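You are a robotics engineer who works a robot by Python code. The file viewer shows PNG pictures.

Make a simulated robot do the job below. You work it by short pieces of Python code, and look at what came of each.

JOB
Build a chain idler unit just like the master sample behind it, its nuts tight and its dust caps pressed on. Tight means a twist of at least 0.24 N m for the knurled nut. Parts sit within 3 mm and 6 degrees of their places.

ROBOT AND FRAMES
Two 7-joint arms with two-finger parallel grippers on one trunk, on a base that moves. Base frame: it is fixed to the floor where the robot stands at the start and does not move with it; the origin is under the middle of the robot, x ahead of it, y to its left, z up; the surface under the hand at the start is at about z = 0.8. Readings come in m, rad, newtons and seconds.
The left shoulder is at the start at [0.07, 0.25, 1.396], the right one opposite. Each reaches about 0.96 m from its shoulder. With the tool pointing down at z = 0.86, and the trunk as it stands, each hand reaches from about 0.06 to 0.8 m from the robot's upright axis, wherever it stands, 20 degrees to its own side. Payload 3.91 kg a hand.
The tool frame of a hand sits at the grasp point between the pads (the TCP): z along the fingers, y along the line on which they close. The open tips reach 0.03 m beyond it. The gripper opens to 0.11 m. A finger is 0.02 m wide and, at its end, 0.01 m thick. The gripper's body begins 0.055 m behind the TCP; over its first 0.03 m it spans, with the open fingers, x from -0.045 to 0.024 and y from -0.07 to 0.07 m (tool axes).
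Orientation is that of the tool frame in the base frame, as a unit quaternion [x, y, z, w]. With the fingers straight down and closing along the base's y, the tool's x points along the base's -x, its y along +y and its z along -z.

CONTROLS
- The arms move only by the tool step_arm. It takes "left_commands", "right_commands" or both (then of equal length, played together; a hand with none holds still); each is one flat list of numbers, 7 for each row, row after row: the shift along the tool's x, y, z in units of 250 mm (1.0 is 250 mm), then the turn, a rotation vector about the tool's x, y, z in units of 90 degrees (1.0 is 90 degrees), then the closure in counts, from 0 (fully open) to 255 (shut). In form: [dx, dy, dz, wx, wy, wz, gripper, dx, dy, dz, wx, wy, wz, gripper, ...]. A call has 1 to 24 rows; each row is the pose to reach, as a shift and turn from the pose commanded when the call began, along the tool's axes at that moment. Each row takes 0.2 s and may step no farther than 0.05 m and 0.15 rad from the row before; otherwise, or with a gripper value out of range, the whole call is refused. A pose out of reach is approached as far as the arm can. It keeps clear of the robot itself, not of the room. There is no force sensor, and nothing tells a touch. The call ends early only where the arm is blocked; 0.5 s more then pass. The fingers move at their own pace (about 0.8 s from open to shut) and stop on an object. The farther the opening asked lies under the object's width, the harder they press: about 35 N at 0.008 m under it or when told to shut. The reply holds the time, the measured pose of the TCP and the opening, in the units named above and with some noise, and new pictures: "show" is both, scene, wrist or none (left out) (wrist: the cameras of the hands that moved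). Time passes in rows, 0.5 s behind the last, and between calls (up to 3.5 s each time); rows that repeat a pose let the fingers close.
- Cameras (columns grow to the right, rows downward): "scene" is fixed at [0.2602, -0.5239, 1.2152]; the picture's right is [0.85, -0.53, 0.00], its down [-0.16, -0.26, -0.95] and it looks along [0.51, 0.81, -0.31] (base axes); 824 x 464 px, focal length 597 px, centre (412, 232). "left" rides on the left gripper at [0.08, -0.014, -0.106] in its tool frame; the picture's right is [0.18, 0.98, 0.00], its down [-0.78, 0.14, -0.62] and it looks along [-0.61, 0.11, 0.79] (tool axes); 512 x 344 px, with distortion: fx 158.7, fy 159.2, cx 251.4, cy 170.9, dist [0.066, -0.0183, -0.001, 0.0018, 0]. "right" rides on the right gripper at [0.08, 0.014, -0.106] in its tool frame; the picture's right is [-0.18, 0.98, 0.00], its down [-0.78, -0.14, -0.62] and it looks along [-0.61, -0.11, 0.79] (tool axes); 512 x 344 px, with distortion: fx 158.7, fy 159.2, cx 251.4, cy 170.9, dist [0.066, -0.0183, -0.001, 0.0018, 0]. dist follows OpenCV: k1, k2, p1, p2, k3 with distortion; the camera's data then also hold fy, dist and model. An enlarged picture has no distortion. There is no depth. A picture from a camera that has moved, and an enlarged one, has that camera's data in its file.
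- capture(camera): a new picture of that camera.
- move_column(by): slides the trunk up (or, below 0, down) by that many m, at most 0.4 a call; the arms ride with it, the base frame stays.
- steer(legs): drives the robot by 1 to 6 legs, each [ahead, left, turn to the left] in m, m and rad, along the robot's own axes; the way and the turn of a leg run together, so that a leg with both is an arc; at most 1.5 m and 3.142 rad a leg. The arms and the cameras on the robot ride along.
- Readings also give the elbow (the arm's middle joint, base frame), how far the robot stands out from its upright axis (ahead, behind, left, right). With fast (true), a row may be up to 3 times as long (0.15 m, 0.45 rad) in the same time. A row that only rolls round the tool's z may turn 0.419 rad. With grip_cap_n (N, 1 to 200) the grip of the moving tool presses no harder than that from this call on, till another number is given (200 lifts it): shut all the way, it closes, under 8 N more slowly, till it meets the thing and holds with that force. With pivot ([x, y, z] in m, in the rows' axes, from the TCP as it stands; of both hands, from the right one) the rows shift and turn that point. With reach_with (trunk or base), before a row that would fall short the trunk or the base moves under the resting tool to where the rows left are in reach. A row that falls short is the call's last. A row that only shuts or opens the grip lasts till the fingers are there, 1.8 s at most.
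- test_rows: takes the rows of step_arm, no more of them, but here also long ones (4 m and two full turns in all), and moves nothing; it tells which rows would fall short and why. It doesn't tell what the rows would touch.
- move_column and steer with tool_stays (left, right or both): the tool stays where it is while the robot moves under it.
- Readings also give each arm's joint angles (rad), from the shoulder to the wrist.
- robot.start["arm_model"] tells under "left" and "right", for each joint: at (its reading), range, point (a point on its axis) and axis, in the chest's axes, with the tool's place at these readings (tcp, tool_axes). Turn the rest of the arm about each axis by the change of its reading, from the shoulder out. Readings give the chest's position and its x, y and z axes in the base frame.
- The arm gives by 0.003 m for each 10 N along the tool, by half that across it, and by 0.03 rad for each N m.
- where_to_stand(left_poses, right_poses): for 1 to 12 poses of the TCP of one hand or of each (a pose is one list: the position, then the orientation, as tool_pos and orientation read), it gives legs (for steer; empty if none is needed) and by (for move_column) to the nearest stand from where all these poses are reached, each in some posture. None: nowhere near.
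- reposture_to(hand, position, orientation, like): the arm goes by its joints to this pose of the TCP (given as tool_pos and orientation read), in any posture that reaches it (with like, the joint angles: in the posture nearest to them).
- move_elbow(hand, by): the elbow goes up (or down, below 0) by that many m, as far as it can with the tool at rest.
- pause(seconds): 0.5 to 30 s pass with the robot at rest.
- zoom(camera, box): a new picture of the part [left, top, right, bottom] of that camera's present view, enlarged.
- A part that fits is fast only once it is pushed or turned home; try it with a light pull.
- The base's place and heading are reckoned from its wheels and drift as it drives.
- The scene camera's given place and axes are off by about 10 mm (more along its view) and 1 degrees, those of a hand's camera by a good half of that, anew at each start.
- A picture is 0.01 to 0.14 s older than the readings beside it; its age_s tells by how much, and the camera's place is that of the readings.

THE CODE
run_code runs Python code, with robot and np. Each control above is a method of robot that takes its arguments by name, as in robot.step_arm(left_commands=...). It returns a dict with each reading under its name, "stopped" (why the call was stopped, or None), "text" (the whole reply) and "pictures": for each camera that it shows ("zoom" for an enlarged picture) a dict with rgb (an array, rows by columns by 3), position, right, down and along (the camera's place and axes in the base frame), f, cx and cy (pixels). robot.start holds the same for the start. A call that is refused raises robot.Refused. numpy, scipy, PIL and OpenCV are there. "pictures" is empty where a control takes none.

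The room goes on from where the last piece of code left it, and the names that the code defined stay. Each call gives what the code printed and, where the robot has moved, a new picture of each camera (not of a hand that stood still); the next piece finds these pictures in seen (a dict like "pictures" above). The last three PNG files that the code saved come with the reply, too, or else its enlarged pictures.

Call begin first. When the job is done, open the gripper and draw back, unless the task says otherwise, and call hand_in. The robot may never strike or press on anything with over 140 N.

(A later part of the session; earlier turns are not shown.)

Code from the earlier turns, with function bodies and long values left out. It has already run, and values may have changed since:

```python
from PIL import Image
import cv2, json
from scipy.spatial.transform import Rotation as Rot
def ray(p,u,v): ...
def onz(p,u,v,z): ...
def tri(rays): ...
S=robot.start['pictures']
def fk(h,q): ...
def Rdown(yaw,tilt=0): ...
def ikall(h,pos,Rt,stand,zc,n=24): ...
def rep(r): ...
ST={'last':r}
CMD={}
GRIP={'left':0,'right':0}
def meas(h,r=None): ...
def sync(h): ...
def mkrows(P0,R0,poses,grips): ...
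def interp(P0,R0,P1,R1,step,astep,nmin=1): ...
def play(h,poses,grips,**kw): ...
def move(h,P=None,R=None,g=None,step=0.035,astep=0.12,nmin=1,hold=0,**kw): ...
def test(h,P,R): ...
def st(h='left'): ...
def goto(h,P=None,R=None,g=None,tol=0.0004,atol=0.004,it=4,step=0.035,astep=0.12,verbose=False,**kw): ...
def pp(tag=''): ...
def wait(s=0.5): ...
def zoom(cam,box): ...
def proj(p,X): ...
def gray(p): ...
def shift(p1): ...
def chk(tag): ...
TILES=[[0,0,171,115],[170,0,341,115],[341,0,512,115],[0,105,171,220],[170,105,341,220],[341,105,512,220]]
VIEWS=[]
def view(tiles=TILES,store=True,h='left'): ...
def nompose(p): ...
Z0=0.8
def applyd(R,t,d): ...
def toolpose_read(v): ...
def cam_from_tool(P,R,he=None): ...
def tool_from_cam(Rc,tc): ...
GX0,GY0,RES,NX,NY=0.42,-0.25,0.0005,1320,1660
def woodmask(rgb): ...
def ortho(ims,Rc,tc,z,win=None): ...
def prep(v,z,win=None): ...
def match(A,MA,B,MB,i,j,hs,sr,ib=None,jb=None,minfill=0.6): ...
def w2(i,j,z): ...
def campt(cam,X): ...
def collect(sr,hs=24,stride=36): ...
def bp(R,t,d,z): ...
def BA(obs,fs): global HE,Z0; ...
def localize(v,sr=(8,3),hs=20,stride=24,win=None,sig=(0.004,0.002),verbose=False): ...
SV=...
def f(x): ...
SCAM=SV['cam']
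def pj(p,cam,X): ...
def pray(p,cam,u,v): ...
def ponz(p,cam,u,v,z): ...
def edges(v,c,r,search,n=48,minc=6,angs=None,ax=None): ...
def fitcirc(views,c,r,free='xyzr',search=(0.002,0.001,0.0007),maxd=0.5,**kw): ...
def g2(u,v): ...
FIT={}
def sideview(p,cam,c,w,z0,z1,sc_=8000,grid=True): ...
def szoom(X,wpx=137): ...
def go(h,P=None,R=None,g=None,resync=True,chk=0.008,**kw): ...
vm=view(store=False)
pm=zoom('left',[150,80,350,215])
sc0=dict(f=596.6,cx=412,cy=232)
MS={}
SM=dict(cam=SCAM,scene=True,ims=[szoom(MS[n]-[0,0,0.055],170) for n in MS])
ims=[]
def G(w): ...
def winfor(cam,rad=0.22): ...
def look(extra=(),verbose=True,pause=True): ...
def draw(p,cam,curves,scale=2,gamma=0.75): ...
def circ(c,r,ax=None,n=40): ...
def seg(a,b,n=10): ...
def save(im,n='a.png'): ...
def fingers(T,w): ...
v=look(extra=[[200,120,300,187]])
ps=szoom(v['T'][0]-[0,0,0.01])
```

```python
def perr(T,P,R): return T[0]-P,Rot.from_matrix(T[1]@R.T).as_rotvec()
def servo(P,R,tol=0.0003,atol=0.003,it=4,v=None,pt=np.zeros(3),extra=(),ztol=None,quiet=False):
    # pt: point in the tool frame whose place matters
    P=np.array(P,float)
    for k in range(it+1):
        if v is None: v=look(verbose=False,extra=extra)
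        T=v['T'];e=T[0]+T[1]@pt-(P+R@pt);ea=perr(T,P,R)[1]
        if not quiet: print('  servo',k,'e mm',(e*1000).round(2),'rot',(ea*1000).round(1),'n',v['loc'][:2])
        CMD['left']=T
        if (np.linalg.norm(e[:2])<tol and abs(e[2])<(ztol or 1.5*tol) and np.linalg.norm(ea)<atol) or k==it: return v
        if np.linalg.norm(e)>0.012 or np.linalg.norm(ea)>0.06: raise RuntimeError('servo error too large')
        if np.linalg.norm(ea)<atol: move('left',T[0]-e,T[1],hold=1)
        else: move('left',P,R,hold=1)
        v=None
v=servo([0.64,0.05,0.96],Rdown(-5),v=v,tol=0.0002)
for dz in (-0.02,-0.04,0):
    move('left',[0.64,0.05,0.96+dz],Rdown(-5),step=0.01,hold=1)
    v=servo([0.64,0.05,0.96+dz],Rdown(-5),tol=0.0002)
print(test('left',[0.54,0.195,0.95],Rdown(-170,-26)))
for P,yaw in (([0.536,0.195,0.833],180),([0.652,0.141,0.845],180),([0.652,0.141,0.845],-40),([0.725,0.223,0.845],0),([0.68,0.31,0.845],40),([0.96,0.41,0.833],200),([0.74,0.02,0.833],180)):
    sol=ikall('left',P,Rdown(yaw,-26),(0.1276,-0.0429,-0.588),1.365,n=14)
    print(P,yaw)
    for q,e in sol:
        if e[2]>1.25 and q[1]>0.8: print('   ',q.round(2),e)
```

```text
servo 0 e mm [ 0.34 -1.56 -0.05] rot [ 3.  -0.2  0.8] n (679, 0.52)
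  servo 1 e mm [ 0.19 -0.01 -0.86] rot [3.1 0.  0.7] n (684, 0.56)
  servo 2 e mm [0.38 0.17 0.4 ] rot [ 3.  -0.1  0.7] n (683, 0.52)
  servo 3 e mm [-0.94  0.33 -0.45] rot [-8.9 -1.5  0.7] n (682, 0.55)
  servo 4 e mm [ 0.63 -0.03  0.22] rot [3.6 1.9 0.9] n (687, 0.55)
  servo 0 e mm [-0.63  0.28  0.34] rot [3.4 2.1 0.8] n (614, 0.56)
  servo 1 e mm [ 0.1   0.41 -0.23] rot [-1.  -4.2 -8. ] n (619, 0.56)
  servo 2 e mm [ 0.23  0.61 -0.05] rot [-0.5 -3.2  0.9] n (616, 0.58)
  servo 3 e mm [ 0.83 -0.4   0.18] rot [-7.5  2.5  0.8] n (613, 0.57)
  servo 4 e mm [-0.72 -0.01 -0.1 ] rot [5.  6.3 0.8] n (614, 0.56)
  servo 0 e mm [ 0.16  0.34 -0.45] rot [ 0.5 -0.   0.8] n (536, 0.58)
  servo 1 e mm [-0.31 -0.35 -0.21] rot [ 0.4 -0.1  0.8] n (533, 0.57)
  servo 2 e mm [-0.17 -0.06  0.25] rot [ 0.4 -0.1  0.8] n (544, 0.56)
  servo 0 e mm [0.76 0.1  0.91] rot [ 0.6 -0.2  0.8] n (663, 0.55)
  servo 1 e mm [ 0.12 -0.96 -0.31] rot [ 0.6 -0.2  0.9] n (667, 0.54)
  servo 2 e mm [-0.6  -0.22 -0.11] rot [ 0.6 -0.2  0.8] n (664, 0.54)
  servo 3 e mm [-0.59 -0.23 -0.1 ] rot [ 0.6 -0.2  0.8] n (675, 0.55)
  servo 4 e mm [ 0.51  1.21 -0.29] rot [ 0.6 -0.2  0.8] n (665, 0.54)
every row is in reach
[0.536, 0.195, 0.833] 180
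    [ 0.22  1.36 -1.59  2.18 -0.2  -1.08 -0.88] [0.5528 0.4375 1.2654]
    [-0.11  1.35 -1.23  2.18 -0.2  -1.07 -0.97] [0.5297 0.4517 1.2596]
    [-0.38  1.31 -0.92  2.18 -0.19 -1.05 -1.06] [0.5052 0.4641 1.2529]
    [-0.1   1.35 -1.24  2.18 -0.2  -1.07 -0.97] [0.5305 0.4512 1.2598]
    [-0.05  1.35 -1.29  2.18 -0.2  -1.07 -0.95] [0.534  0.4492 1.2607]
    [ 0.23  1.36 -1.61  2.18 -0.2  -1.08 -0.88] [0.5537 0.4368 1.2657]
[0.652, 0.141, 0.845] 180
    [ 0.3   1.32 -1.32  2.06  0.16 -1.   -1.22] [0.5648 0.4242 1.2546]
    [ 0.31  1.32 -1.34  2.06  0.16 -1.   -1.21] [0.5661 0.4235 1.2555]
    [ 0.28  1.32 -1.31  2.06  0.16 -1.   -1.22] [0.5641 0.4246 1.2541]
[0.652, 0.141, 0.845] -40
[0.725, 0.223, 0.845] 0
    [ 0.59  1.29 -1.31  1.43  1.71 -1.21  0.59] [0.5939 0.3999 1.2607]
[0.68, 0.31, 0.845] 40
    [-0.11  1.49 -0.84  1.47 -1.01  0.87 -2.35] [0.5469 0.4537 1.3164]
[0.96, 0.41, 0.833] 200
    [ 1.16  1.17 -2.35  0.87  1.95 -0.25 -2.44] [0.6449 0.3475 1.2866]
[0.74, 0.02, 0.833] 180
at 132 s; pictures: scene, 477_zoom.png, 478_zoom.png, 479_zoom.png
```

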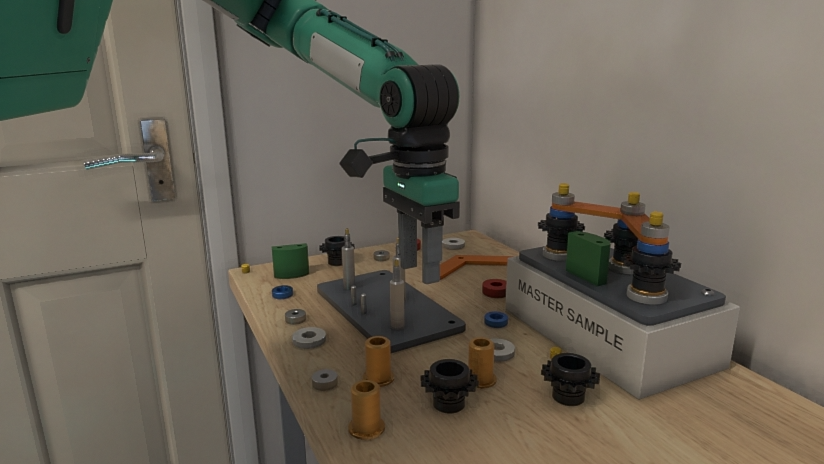

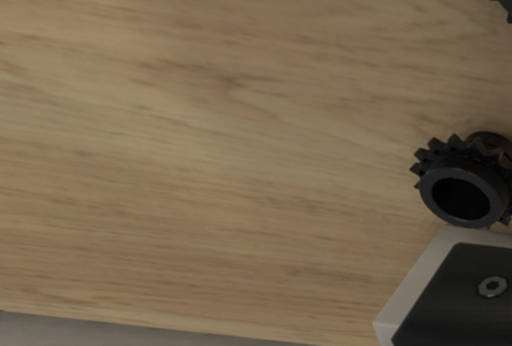

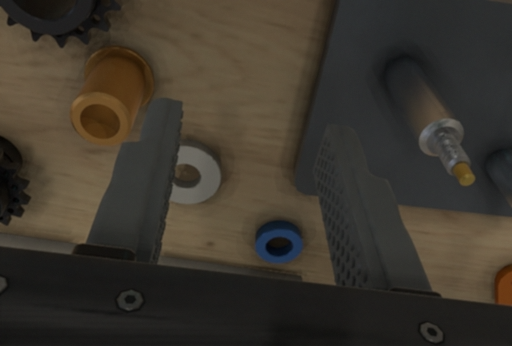

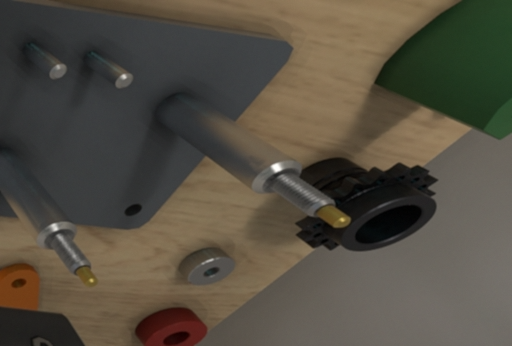

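```python
import glob,os
fs=sorted(glob.glob('*_zoom.png'),key=lambda f:int(f.split('_')[0]))
fs=[f for f in fs if int(f.split('_')[0])>=345]
print(len(fs),fs[:12])
last=fs[::-1]
sel=[last[1+6*k] for k in range(18)][::-1]
print(sel)
th=[np.array(Image.open(f).convert('RGB').resize((320,216))) for f in sel]
save(np.vstack([np.hstack(th[i*6:i*6+6]) for i in range(3)]))
```

```text
0 []
Traceback (most recent call last):
  File "code29", line 7, in <module>
    sel=[last[1+6*k] for k in range(18)][::-1]
         ~~~~^^^^^^^
IndexError: list index out of range
at 132 s; pictures: none, as the robot has not moved
```

```python
print(os.getcwd(),len(os.listdir('.')),sorted(os.listdir('.'))[-20:])
a=S['scene']['rgb'].astype(int);b=robot.capture(camera='scene')['pictures']['scene']['rgb'].astype(int)
save(np.clip(abs(a-b)*3,0,255).astype(np.uint8),'a.png')
o=ortho(v['ims'],*v['cam'],0.853,(150,800,200,1000))[0]
save(np.clip(o*1.4,0,255).astype(np.uint8),'b.png')
```

```text
/workdir/runs/start0 10 ['.link', '.mark', '.new', '.shown', 'a.png', 'b.png', 'now.json', 'pics', 'printed.txt', 'views.pkl']
at 132 s; pictures: a.png, b.png
```

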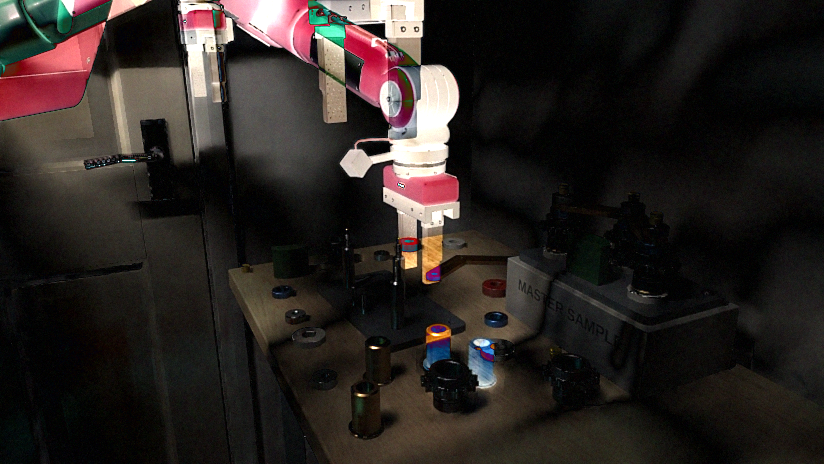

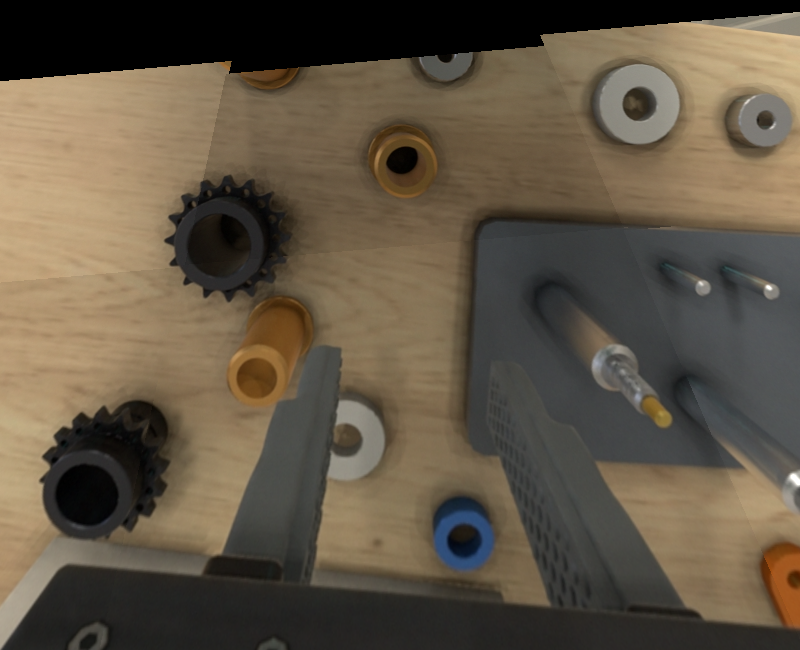

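```python
fs=sorted(glob.glob('pics/*_zoom.png'),key=lambda f:int(os.path.basename(f).split('_')[0]))
print(len(fs),fs[-3:])
last=fs[::-1]
sel=[last[1+6*k] for k in range(16) if 1+6*k<len(last)][::-1]
print(sel)
th=[np.array(Image.open(f).convert('RGB').resize((400,270))) for f in sel]
th+=[np.zeros_like(th[0])]*(16-len(th))
save(np.vstack([np.hstack(th[i*4:i*4+4]) for i in range(4)]))
```

```text
295 ['pics/477_zoom.png', 'pics/478_zoom.png', 'pics/479_zoom.png']
['pics/358_zoom.png', 'pics/366_zoom.png', 'pics/374_zoom.png', 'pics/382_zoom.png', 'pics/390_zoom.png', 'pics/398_zoom.png', 'pics/406_zoom.png', 'pics/414_zoom.png', 'pics/422_zoom.png', 'pics/430_zoom.png', 'pics/438_zoom.png', 'pics/446_zoom.png', 'pics/454_zoom.png', 'pics/462_zoom.png', 'pics/470_zoom.png', 'pics/478_zoom.png']
at 132 s; pictures: a.png
```

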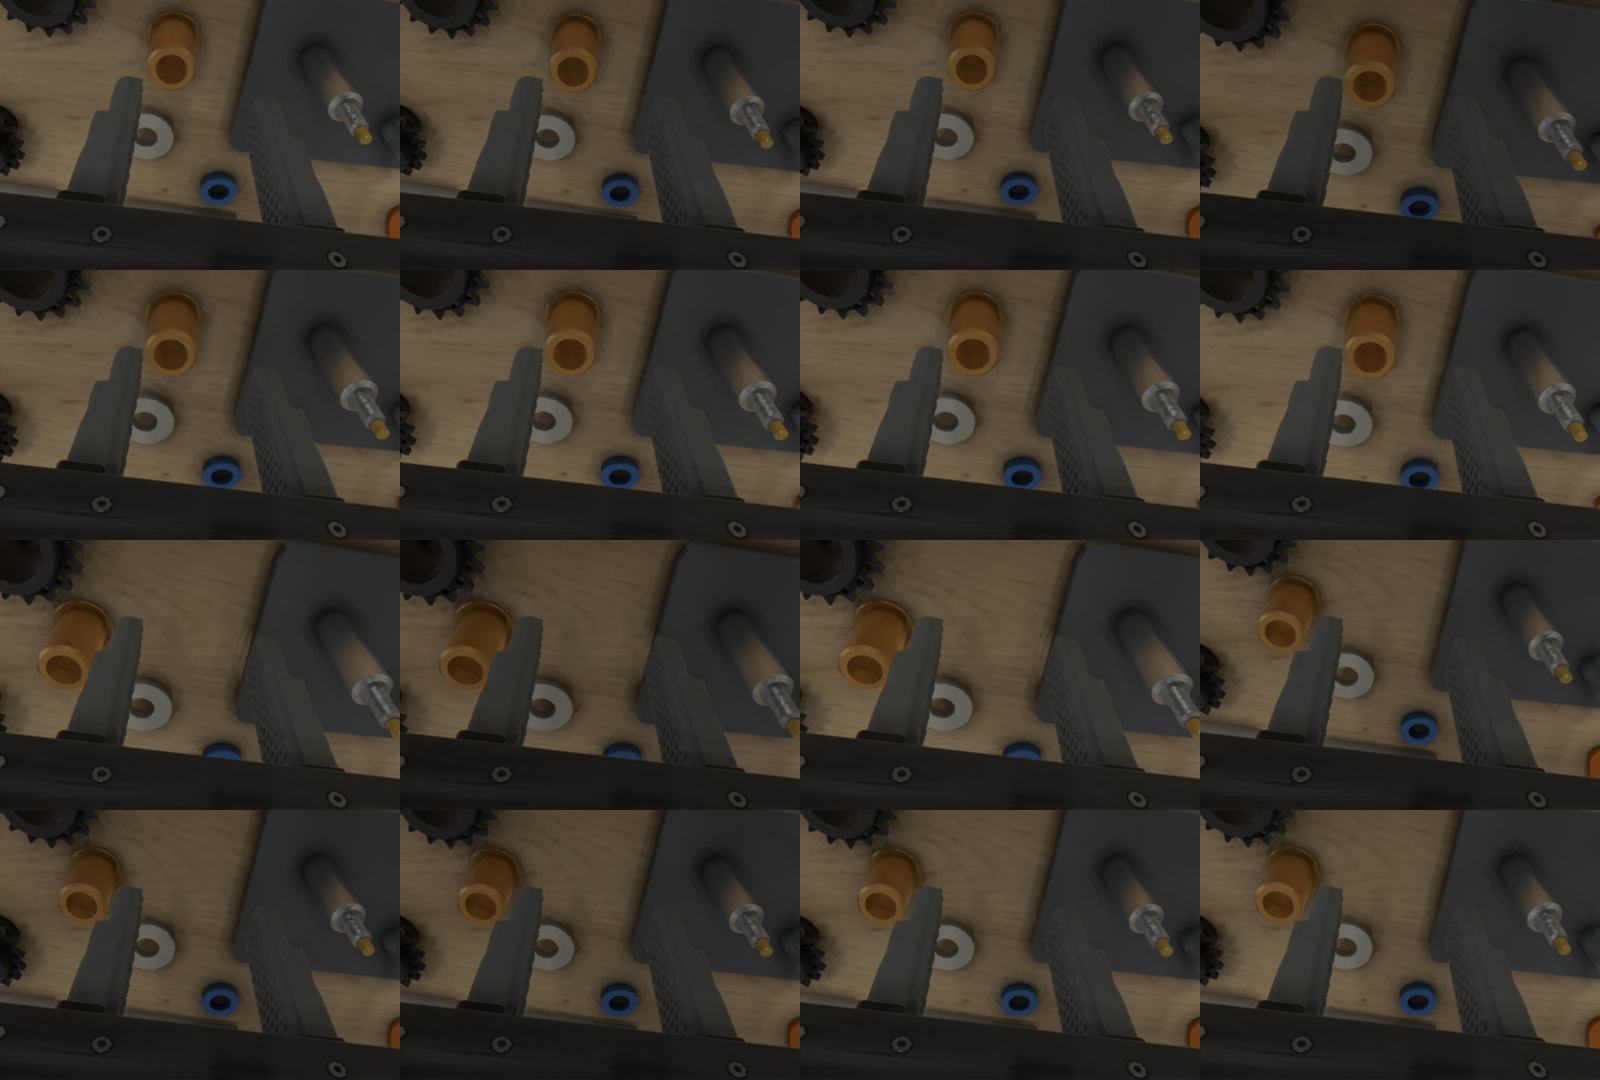

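```python
YT=[-5.,0.];KF={'n':0}
def travel(P,yaw=None,tilt=None,g=None,step=0.035,astep=0.13,chk=0.01):
    h='left';P=np.array(P,float);yaw=YT[0] if yaw is None else yaw;tilt=YT[1] if tilt is None else tilt
    g=GRIP[h] if g is None else g
    P0=CMD[h][0];ang=np.radians(np.hypot(yaw-YT[0],tilt-YT[1]))
    n=max(1,int(np.ceil(np.linalg.norm(P-P0)/step)),int(np.ceil(ang/astep)))
    ps=[(P0+(P-P0)*s,Rdown(YT[0]+(yaw-YT[0])*s,YT[1]+(tilt-YT[1])*s)) for s in np.arange(1,n+1)/n];ps.append(ps[-1])
    for i in range(0,len(ps),24):
        r=play(h,ps[i:i+24],[g]*len(ps[i:i+24]))
        p,R=meas(h);e=np.linalg.norm(p-CMD[h][0]);ea=np.linalg.norm(Rot.from_matrix(R@CMD[h][1].T).as_rotvec())
        if e>chk or ea>0.05:
            print('FELL SHORT',e,ea,r['left_joint angles'],r['text'][-200:]);sync(h);setYT();raise RuntimeError('short')
    YT[:]=[yaw,tilt];KF['n']=0
    CMD[h]=(CMD[h][0]+0.6*(p-CMD[h][0]),Rot.from_rotvec(0.3*Rot.from_matrix(R@CMD[h][1].T).as_rotvec()).as_matrix()@CMD[h][1])
    if r['left_elbow'][1]>0.495 or r['left_elbow'][2]<1.1: print('!! elbow',r['left_elbow'])
    return r
def setYT():
    R=meas('left')[1];y=np.degrees(np.arctan2(-R[0,1],R[1,1]));y+=360*np.round((YT[0]-y)/360)
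    YT[:]=[y,np.degrees(np.arcsin(-R[2,0]))]
def upd(v):
    k=[0.85,0.5,0.35][min(KF['n'],2)];KF['n']+=1
    P,R=CMD['left'];T=v['T']
    CMD['left']=(P+k*(T[0]-P),R)
def fixrot(Rt,v,atol=0.006,it=4,**kw):
    for k in range(it):
        ea=Rot.from_matrix(v['T'][1]@Rt.T).as_rotvec()
        if np.linalg.norm(ea[:2])<atol and abs(ea[2])<kw.get('ztol',0.02): break
        print('  rot err',(ea*1000).round(1))
        P,R=CMD['left'];gain=0.8 if k==0 else 0.6
        move('left',P,Rot.from_rotvec(-gain*ea).as_matrix()@R,hold=1);v=look(verbose=False,extra=kw.get('extra',()));upd(v)
    CMD['left']=(CMD['left'][0],Rot.from_rotvec(0.5*Rot.from_matrix(v['T'][1]@CMD['left'][1].T).as_rotvec()).as_matrix()@CMD['left'][1])
    return v
def shiftto(P,step=0.008,g=None,**kw): return move('left',P,CMD['left'][1],g,step=step,hold=1,**kw)
def grip(w,rows=1,**kw):
    g=255. if w<=0 else G(w)
    r=play('left',[CMD['left']]*rows,[g]*rows,**kw);return r['left_grip_width']
def hbox(v,X,wpx=86):
    uv,_=pj(dict(f=158.7,cx=251.4,cy=170.9),v['cam'],X);u,w_=uv[0];h=wpx*344/512
    u=np.clip(u,wpx/2,512-wpx/2);w_=np.clip(w_,h/2,344-h/2)
    return [u-wpx/2,w_-h/2,u+wpx/2,w_+h/2]
def addzoom(v,X,wpx=86):
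    p=zoom('left',hbox(v,X,wpx));v['ims'].append(p);return p
RING=dict(wash=dict(h=0.0098,rims=[(0.8095,0.0102),(0.8095,0.0239)],od=0.048),
 bush=dict(h=0.053,rims=[(0.8529,0.0102)],od=0.032),spr=dict(h=0.048,rims=[(0.8475,0.016)],od=0.046),
 blue=dict(h=0.011,rims=[(0.8104,0.0102),(0.8104,0.0179)],od=0.036),nut=dict(h=0.012,rims=[(0.8116,0.0053),(0.8115,0.0159)],od=0.032),
 cap=dict(h=0.014,rims=[(0.8123,0.0074)],od=0.0148))
def refit(v,name,search=(0.003,0.0015,0.0008),dz=0):
    K=RING[name[:-1]];c=FIT[name][:2];out=[]
    for z,r_ in K['rims']:
        x,q=fitcirc([v],[*c,z+dz],r_,free='xy',search=search);out.append((x,q))
    print('  refit',name,[(((x[:2]-c)*1000).round(2).tolist(),q) for x,q in out])
    good=[(x,q) for x,q in out if q and q[1]>0.45]
    if not good: raise RuntimeError('part not found')
    w=np.array([q[0]*q[1] for x,q in good]);FIT[name][:2]=(np.array([x[:2] for x,q in good])*w[:,None]).sum(0)/w.sum()
    return FIT[name][:2].copy()
def ringcurves(c,K,R=np.eye(3)):
    return [(circ(np.array(c)+R[:,2]*(z-0.8),r_,(R[:,0],R[:,1])),(255,0,0)) for z,r_ in K['rims']]
TW=-26
Rw=Rdown(0,TW);low=Rw@np.array([-0.01,0,0.03])
ptW=Rw.T@(low+np.array([-0.0042,0,-0.0013]))   # washer's bottom centre in the tool frame
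print(low,ptW)
x,q=fitcirc([v],[0.6845,-0.0225,0.8529],0.0102,free='xy',search=(0.004,0.002,0.001));print('bush3',x,q);FIT['bush3']=x
sync('left');setYT();print(YT)
travel([0.64,0.12,1.01],-60,0,g=G(0.062));st()
Rt=Rdown(-180,TW);Pg=np.r_[FIT['wash1'][:2],0.8]-Rt@ptW
travel([0.60,0.19,0.99],-180,-10);st()
travel(Pg+[0,0,0.13],-180,TW);st()
```

```text
[-0.0042  0.     -0.0313] [-0.0068  0.      0.033 ]
bush3 [ 0.6839 -0.0218  0.8529  0.0102] (48, 0.96)
[np.float64(-4.929326716362314), np.float64(-0.0)]
left t 133.7 pos [0.6384 0.1212 1.0097] err mm [-0.6  0.5 -0.1] rot err [-0.001 -0.001 -0.003] w 0.0616 q [0.527, 1.58, -1.096, 2.311, 1.164, -1.152, 0.361] elb [0.5626, 0.4498, 1.3602] chest z 1.3653
left t 137.8 pos [0.5985 0.1889 0.9891] err mm [-0.6 -0.4 -0.4] rot err [-0.003 -0.003 -0.002] w 0.0616 q [0.38, 1.772, -1.286, 2.423, 0.698, -0.867, -1.473] elb [0.5321, 0.4647, 1.427] chest z 1.3682
FELL SHORT 0.020909240042465752 0.07977397726195457 [0.307, 1.696, -1.484, 2.51, 0.091, -1.021, -1.066]  [0.1276, -0.0429, -0.588]
stands out: [0.664, 0.29, 0.724, 0.627]
chest position: [0.1331, -0.0441, 1.3682]
chest axes: [[0.8302, -0.5574, -0.0027], [0.5574, 0.8302, -0.0004], [0.0025, -0.0011, 1.0]]
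Traceback (most recent call last):
  File "code32", line 68, in <module>
    travel(Pg+[0,0,0.13],-180,TW);st()
    ~~~~~~^^^^^^^^^^^^^^^^^^^^^^^
  File "code32", line 13, in travel
    print('FELL SHORT',e,ea,r['left_joint angles'],r['text'][-200:]);sync(h);setYT();raise RuntimeError('short')
                                                                                     ^^^^^^^^^^^^^^^^^^^^^^^^^^^
RuntimeError: short
at 139 s; pictures: scene, left
```

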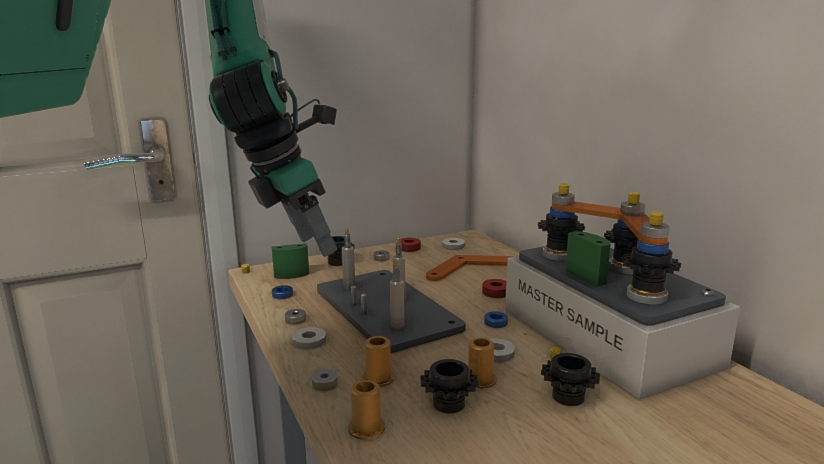

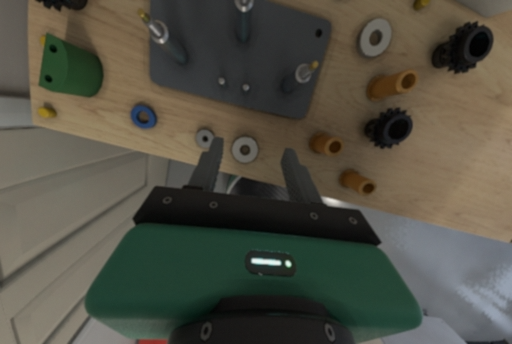

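```python
def column(by):
    r=robot.move_column(by=by,tool_stays='left');ST['last']=r;print('column',r['stopped'],r['chest position'],r['left_elbow']);sync('left');sync('right');KF['n']=0
column(0.09)
def approach(name,yaw,tilt,pt,wopen,hover=0.05):
    Rt=Rdown(yaw,tilt);Pg=lambda:np.r_[FIT[name][:2],0.8]-Rt@pt
    travel(Pg()+[0,0,hover],yaw,tilt,g=G(wopen),step=0.025)
    v=look();upd(v);v=fixrot(Rt,v);addzoom(v,np.r_[FIT[name][:2],RING[name[:-1]]['rims'][0][0]],110);refit(v,name)
    return v
v=approach('wash1',-180,TW,ptW,0.062);st()
save(draw(v['ims'][-1],v['cam'],ringcurves(np.r_[FIT['wash1'][:2],0.8],RING['wash'])))
```

```text
column None [0.1322, -0.0444, 1.4559] [0.5592, 0.4451, 1.4059]
  look (356, 0.7, array([0.13, 0.27, 0.04, 0.06, 0.05, 0.02]), array([-1.3,  1.9, -0.1,  0.7,  0.5, -0. ])) T [0.5375 0.1959 0.884 ] w 0.0616
  refit wash1 [([0.1, 0.02], (96, 0.84)), ([0.11, 0.04], (96, 0.92))]
left t 142.5 pos [0.538  0.1957 0.8839] err mm [ 0.4 -0.2  0.1] rot err [ 0.    -0.001  0.001] w 0.0616 q [0.162, 1.283, -1.576, 2.075, -0.255, -1.061, -0.843] elb [0.5527, 0.4286, 1.3282] chest z 1.4559
at 143 s; pictures: scene, right, left, a.png
```

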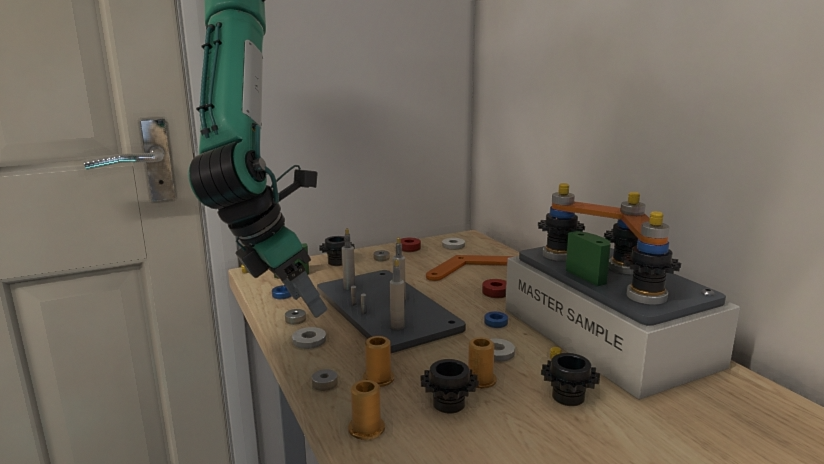

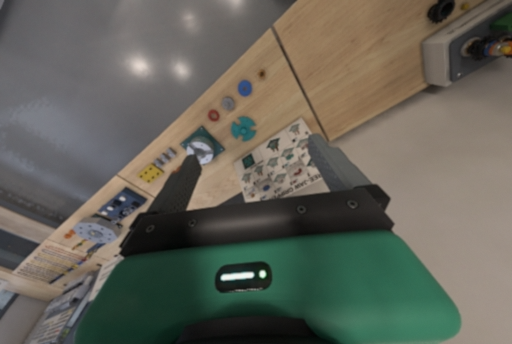

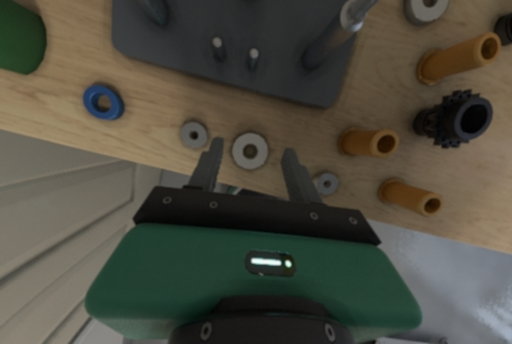

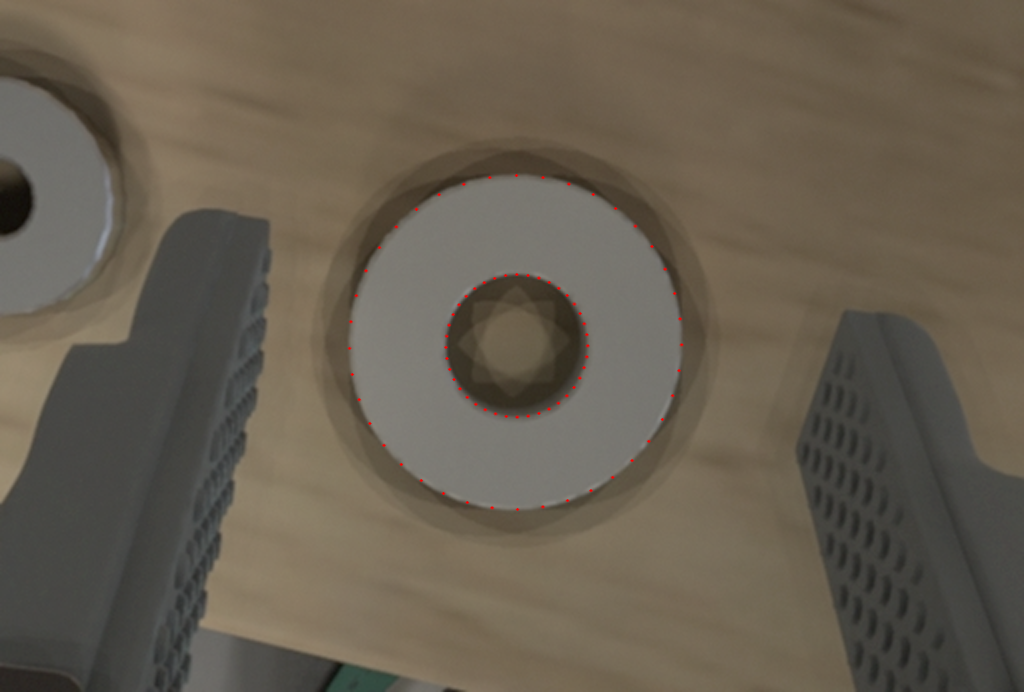

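```python
HOLD={}
def grasp(name,pt,lift=0.015,cap=None):
    K=RING[name[:-1]];Rt=Rdown(*YT);top=lambda:np.r_[FIT[name][:2],K['rims'][0][0]]
    Pg=lambda v:np.r_[FIT[name][:2],0.8]-v['T'][1]@pt
    shiftto(np.r_[FIT[name][:2],0.8]-Rt@pt+[0,0,K.get('pre',0.014)],step=0.012)
    v=look(verbose=False);upd(v);addzoom(v,top(),110);refit(v,name)
    shiftto(Pg(v),step=0.006)
    v=look(verbose=False);upd(v);e=v['T'][0]-Pg(v);print('  at grasp e',(e*1000).round(2),v['loc'][:2])
    for k in range(2):
        if np.linalg.norm(e)<0.0008: break
        shiftto(Pg(v));v=look(verbose=False);upd(v);e=v['T'][0]-Pg(v);print('  at grasp e',(e*1000).round(2))
    addzoom(v,top(),110);refit(v,name)
    w=grip(0,**({'grip_cap_n':cap} if cap else {}));v=look(verbose=False);addzoom(v,top(),110);c=refit(v,name,search=(0.002,0.001,0.0007))
    P,R=v['T'];HOLD.update(name=name,K=K,c=R.T@(np.r_[c,0.8]-P),R=R.T.copy())
    print('  width',v['w'],'hold c',HOLD['c']*1000,'vs',pt*1000)
    shiftto(CMD['left'][0]+[0,0,lift],step=0.005)
    v=look(verbose=False);upd(v);inhand(v)
    return v
def heldpose(v):
    P,R=v['T'];return P+R@HOLD['c'],R@HOLD['R']
def inhand(v,apply=False,scene=True,show=True):
    K=HOLD['K'];c,Rp=heldpose(v);z0,_=K['rims'][0]
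    p=addzoom(v,c+Rp[:,2]*(z0-0.8),110);vv=dict(cam=v['cam'],ims=[p]);out=[]
    for z,r_ in K['rims']:
        cc=c+Rp[:,2]*(z-0.8);x,q=fitcirc([vv],cc,r_,free='xy',search=(0.002,0.001,0.0007));out.append((x[:3]-cc,q))
    print('  in hand: shift',[((d[:2]*1000).round(2).tolist(),q) for d,q in out],'axis',(Rp[:2,2]*1000).round(1),'w',v['w'])
    if apply:
        d=np.mean([d for d,q in out if q and q[1]>0.5],0);HOLD['c']=HOLD['c']+v['T'][1].T@d;c,Rp=heldpose(v)
    if show:
        cur=ringcurves(c,K,Rp)+[(circ(c,K.get('ob',K['od'])/2,(Rp[:,0],Rp[:,1])),(0,255,0))]
        save(draw(p,v['cam'],cur),'a.png')
        if scene: save(draw(szoom(c+[0,0,K['h']/2]),SCAM,cur,scale=1.5),'b.png')
    return out
v=grasp('wash1',ptW);st()
```

```text
refit wash1 [([-0.01, 0.05], (95, 0.88)), ([0.02, 0.03], (96, 0.94))]
  at grasp e [-0.51 -0.29 -0.73] (220, 0.73)
  at grasp e [-0.51 -0.27 -0.71]
  at grasp e [-0.37  0.3  -0.72]
  refit wash1 [([0.01, -0.02], (96, 0.88)), ([0.01, -0.0], (96, 0.76))]
  refit wash1 [([0.72, 0.99], (95, 0.86)), ([0.69, 0.99], (89, 0.69))]
  width 0.0464 hold c [-6.5037 -0.1972 32.3204] vs [-6.7949  0.     33.0096]
  in hand: shift [([0.01, 0.02], (41, 0.88)), ([0.0, 0.02], (47, 0.7))] axis [ 1.7 -0.2] w 0.0464
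left t 151.4 pos [0.538  0.1951 0.8463] err mm [ 0.8 -0.5 -1. ] rot err [0.    0.003 0.001] w 0.0464 q [0.143, 1.211, -1.567, 1.963, -0.271, -1.021, -0.826] elb [0.5519, 0.4187, 1.2984] chest z 1.4558
at 151 s; pictures: scene, left, a.png, b.png
```

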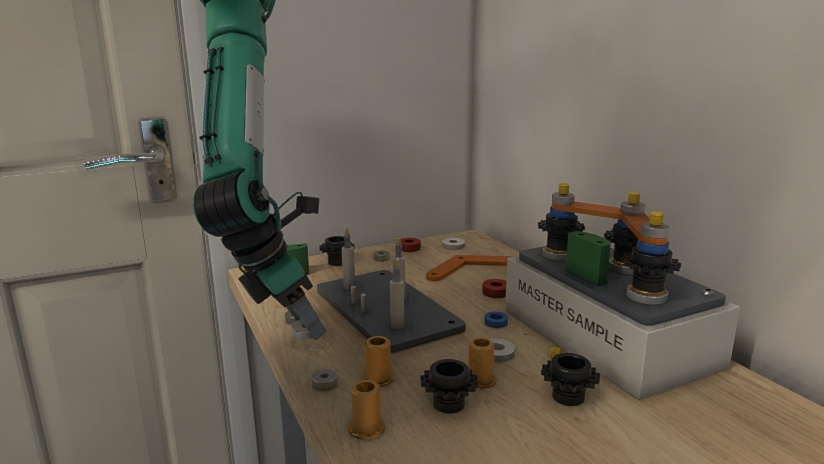

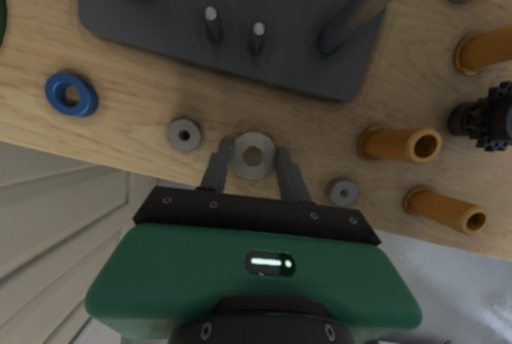

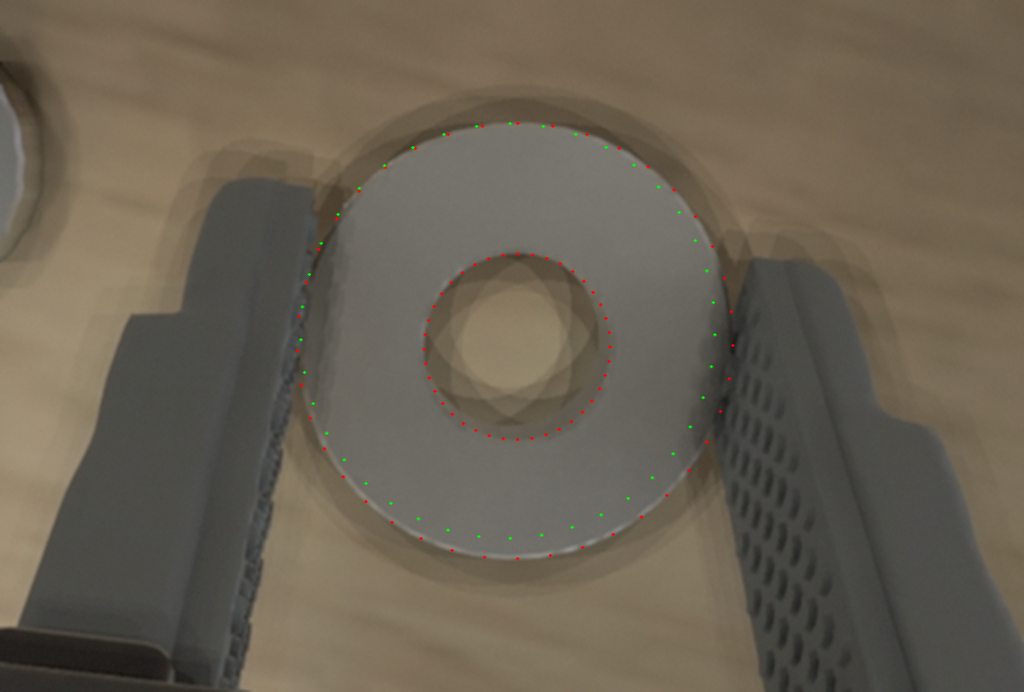

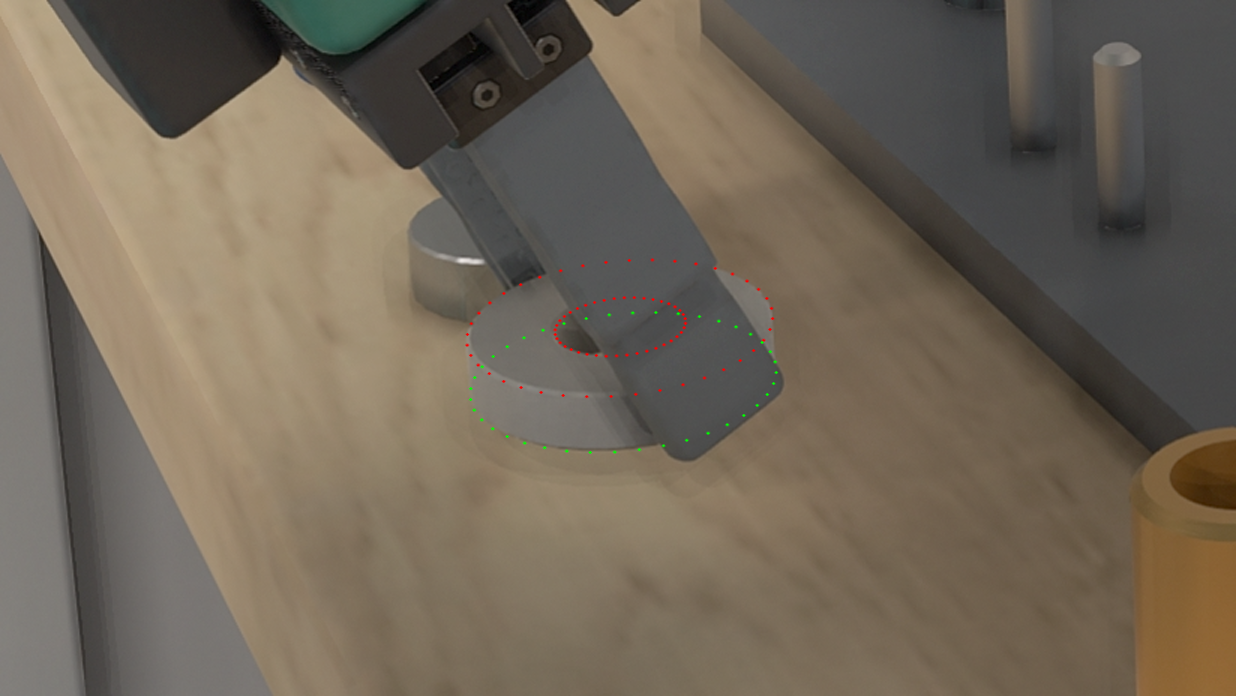

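```python
def refpost(v,n,scene=False,upd_=True,rims=((0.9157,0.003),(0.8832,0.01))):
    c=FIT[n][:2];vs=[v]
    if scene: vs.append(dict(cam=SCAM,scene=True,ims=[szoom([*c,0.895])]))
    out=[fitcirc(vs,[*c,z],r_,free='xy',search=(0.0015,0.001,0.0006)) for z,r_ in rims]
    print('  post',n,[(((x[:2]-c)*1000).round(2).tolist(),q) for x,q in out])
    return out
def held_to(v,xy,zb,step=0.008):
    R=v['T'][1];return shiftto(np.r_[xy,zb]-R@HOLD['c'],step=step)
def herr(v,xy,zb,tag=''):
    c,Rp=heldpose(v);e=(c-np.r_[xy,zb])*1000
    print('  ',tag,'zb %.4f'%zb,'part err mm',e.round(2),'axis',(Rp[:2,2]*1000).round(1),'w',v['w'],v['loc'][:2]);return e
def levelR(yaw,tilt):
    # tool orientation that holds the part's axis upright
    R=Rdown(yaw,tilt);a=(R@HOLD['R'])[:,2];return Rot.from_rotvec(np.cross(a,[0,0,1.])).as_matrix()@R
def carry(xy,yaw,tilt,zb=0.925,zsafe=0.945,via=()):
    R0=Rdown(*YT);P=CMD['left'][0].copy();P[2]=zsafe-(R0@HOLD['c'])[2]
    travel(P,step=0.025)
    for (x,y,yw) in via: travel(np.r_[x,y,zsafe]-Rdown(yw,tilt)@HOLD['c'],yw,tilt)
    Rt=Rdown(yaw,tilt);travel(np.r_[xy,zsafe]-Rt@HOLD['c'],yaw,tilt)
    v=look(verbose=False);upd(v);v=fixrot(levelR(yaw,tilt),v);herr(v,xy,zsafe);inhand(v,show=False)
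    held_to(v,xy,zb);v=look(verbose=False);upd(v);herr(v,xy,zb)
    return v
def showpost(v,n,scene=True):
    K=HOLD['K'];c,Rp=heldpose(v);xy=FIT[n][:2]
    cur=ringcurves(c,K,Rp)+[(circ(c,K.get('ob',K['od'])/2,(Rp[:,0],Rp[:,1])),(0,255,0)),(circ([*xy,0.9157],0.003,n=16),(0,255,255)),(circ([*xy,0.8832],0.01,n=24),(0,255,255))]
    p=addzoom(v,c,110);save(draw(p,v['cam'],cur),'a.png')
    if scene: save(draw(szoom([*xy,(c[2]+0.9)/2+0.005]),SCAM,cur,scale=1.5),'b.png')
v=carry(FIT['P1'][:2],-186,TW);refpost(v,'P1',True);showpost(v,'P1');st()
```

```text
zb 0.9450 part err mm [-1.79 -0.69 -1.34] axis [-1.6  1.7] w 0.0464 (761, 0.73)
  in hand: shift [([-0.04, 0.02], (35, 0.63)), ([0.05, 0.06], (42, 0.71))] axis [-1.6  1.7] w 0.0464
    zb 0.9250 part err mm [0.65 0.43 0.58] axis [-1.3  1.7] w 0.0464 (717, 0.73)
  post P1 [([0.15, 0.08], (79, 0.49)), ([-0.07, -0.1], (73, 0.7))]
left t 156.8 pos [0.6535 0.1429 0.9573] err mm [-0.   0.6  0.1] rot err [0.    0.002 0.002] w 0.0464 q [0.412, 1.401, -1.45, 2.143, 0.141, -0.955, -1.25] elb [0.5755, 0.4311, 1.377] chest z 1.4531
at 157 s; pictures: scene, left, a.png, b.png
```

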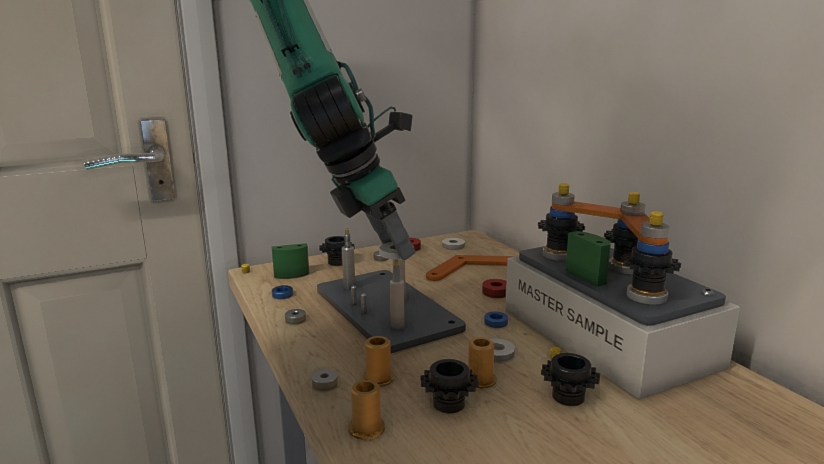

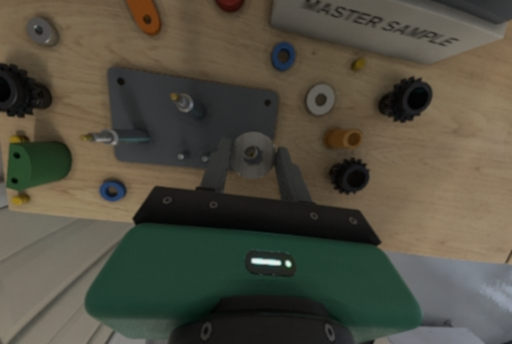

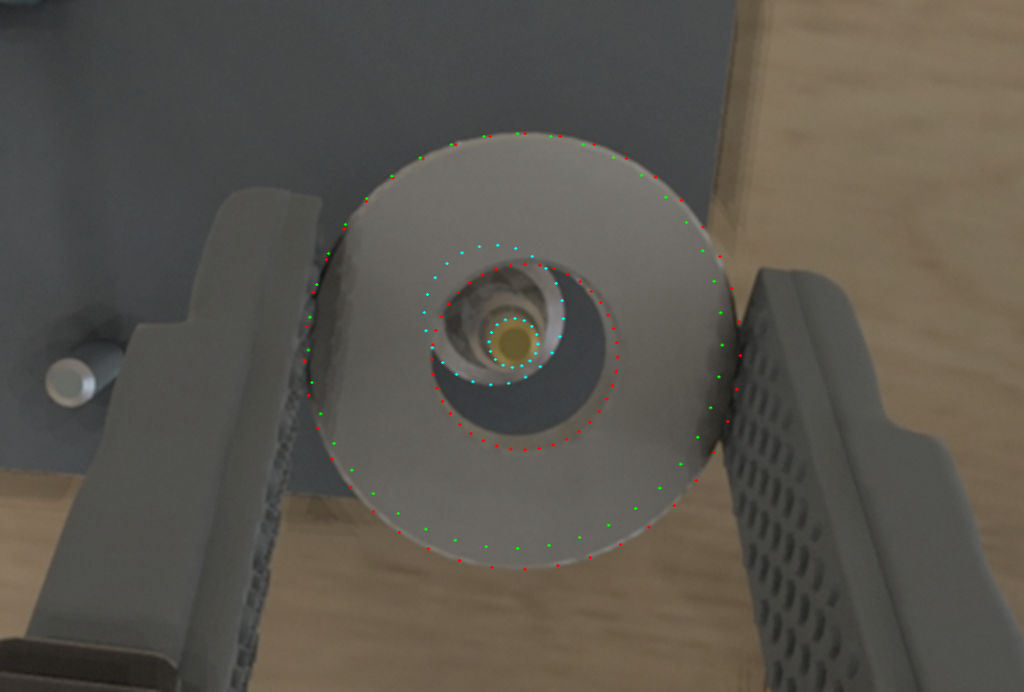

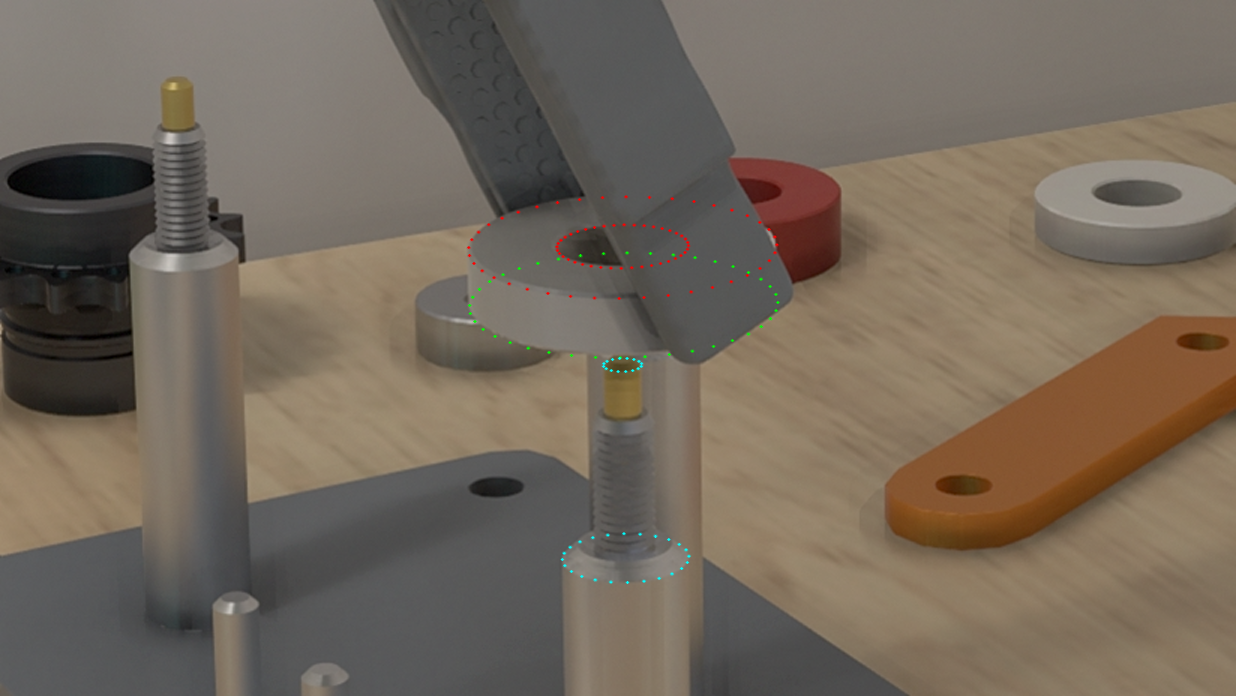

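```python
def descend(v,xy,free,contact,step=0.004,jam=0.002):
    for zb in free:
        held_to(v,xy,zb);v=look(verbose=False);upd(v);e=herr(v,xy,zb,'free')
    for k in range(2):
        if not free or np.linalg.norm(e[:2])<0.7: break
        zb=free[-1]+(0.001 if k==0 else 0);held_to(v,xy,zb);v=look(verbose=False);upd(v);e=herr(v,xy,zb,'free')
    R=v['T'][1]
    for zb in contact:
        shiftto(np.r_[xy,zb]-R@HOLD['c'],step=step);v=look(verbose=False);e=herr(v,xy,zb,'in')
        o=inhand(v,show=False)
        if e[2]>jam*1000 or (o[0][1] and np.linalg.norm(o[0][0])>0.0012 and o[0][1][1]>0.5):
            print('  JAM?');return v,False
    return v,True
v,ok=descend(v,FIT['P1'][:2],[0.905,0.889],[0.879,0.865,0.84]);showpost(v,'P1');st()
```

```text
free zb 0.9050 part err mm [ 1.52  1.09 -0.03] axis [-1.6  1.6] w 0.0464 (638, 0.73)
   free zb 0.8890 part err mm [1.21 0.17 0.89] axis [-1.2  1.6] w 0.0464 (554, 0.73)
   free zb 0.8900 part err mm [0.62 1.02 1.01] axis [-1.3  1.5] w 0.0464 (560, 0.77)
   free zb 0.8890 part err mm [ 1.12 -0.12  1.14] axis [-1.4  1.7] w 0.0464 (536, 0.73)
   in zb 0.8790 part err mm [ 0.32 -0.05 -0.54] axis [-1.4  1.5] w 0.0464 (480, 0.75)
  in hand: shift [([0.62, 0.22], (33, 0.33)), ([-0.01, -0.02], (46, 0.72))] axis [-1.4  1.5] w 0.0464
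   in zb 0.8650 part err mm [ 0.01 -0.44  0.26] axis [-1.5  0.6] w 0.0464 (431, 0.74)
  in hand: shift [([-0.05, 0.21], (36, 0.47)), ([-0.01, -0.0], (45, 0.76))] axis [-1.5  0.6] w 0.0464
   in zb 0.8400 part err mm [-0.21 -0.31 -0.21] axis [-2.5  0.3] w 0.0464 (308, 0.76)
  in hand: shift [([0.05, 0.08], (35, 0.57)), ([-0.02, -0.0], (45, 0.64))] axis [-2.5  0.3] w 0.0464
left t 167.8 pos [0.6535 0.1418 0.8722] err mm [ 0.3 -0.3  0.3] rot err [ 0.002 -0.002  0.002] w 0.0464 q [0.339, 1.237, -1.466, 1.918, 0.026, -0.888, -1.18] elb [0.5767, 0.4072, 1.3111] chest z 1.4531
at 168 s; pictures: scene, left, a.png, b.png
```

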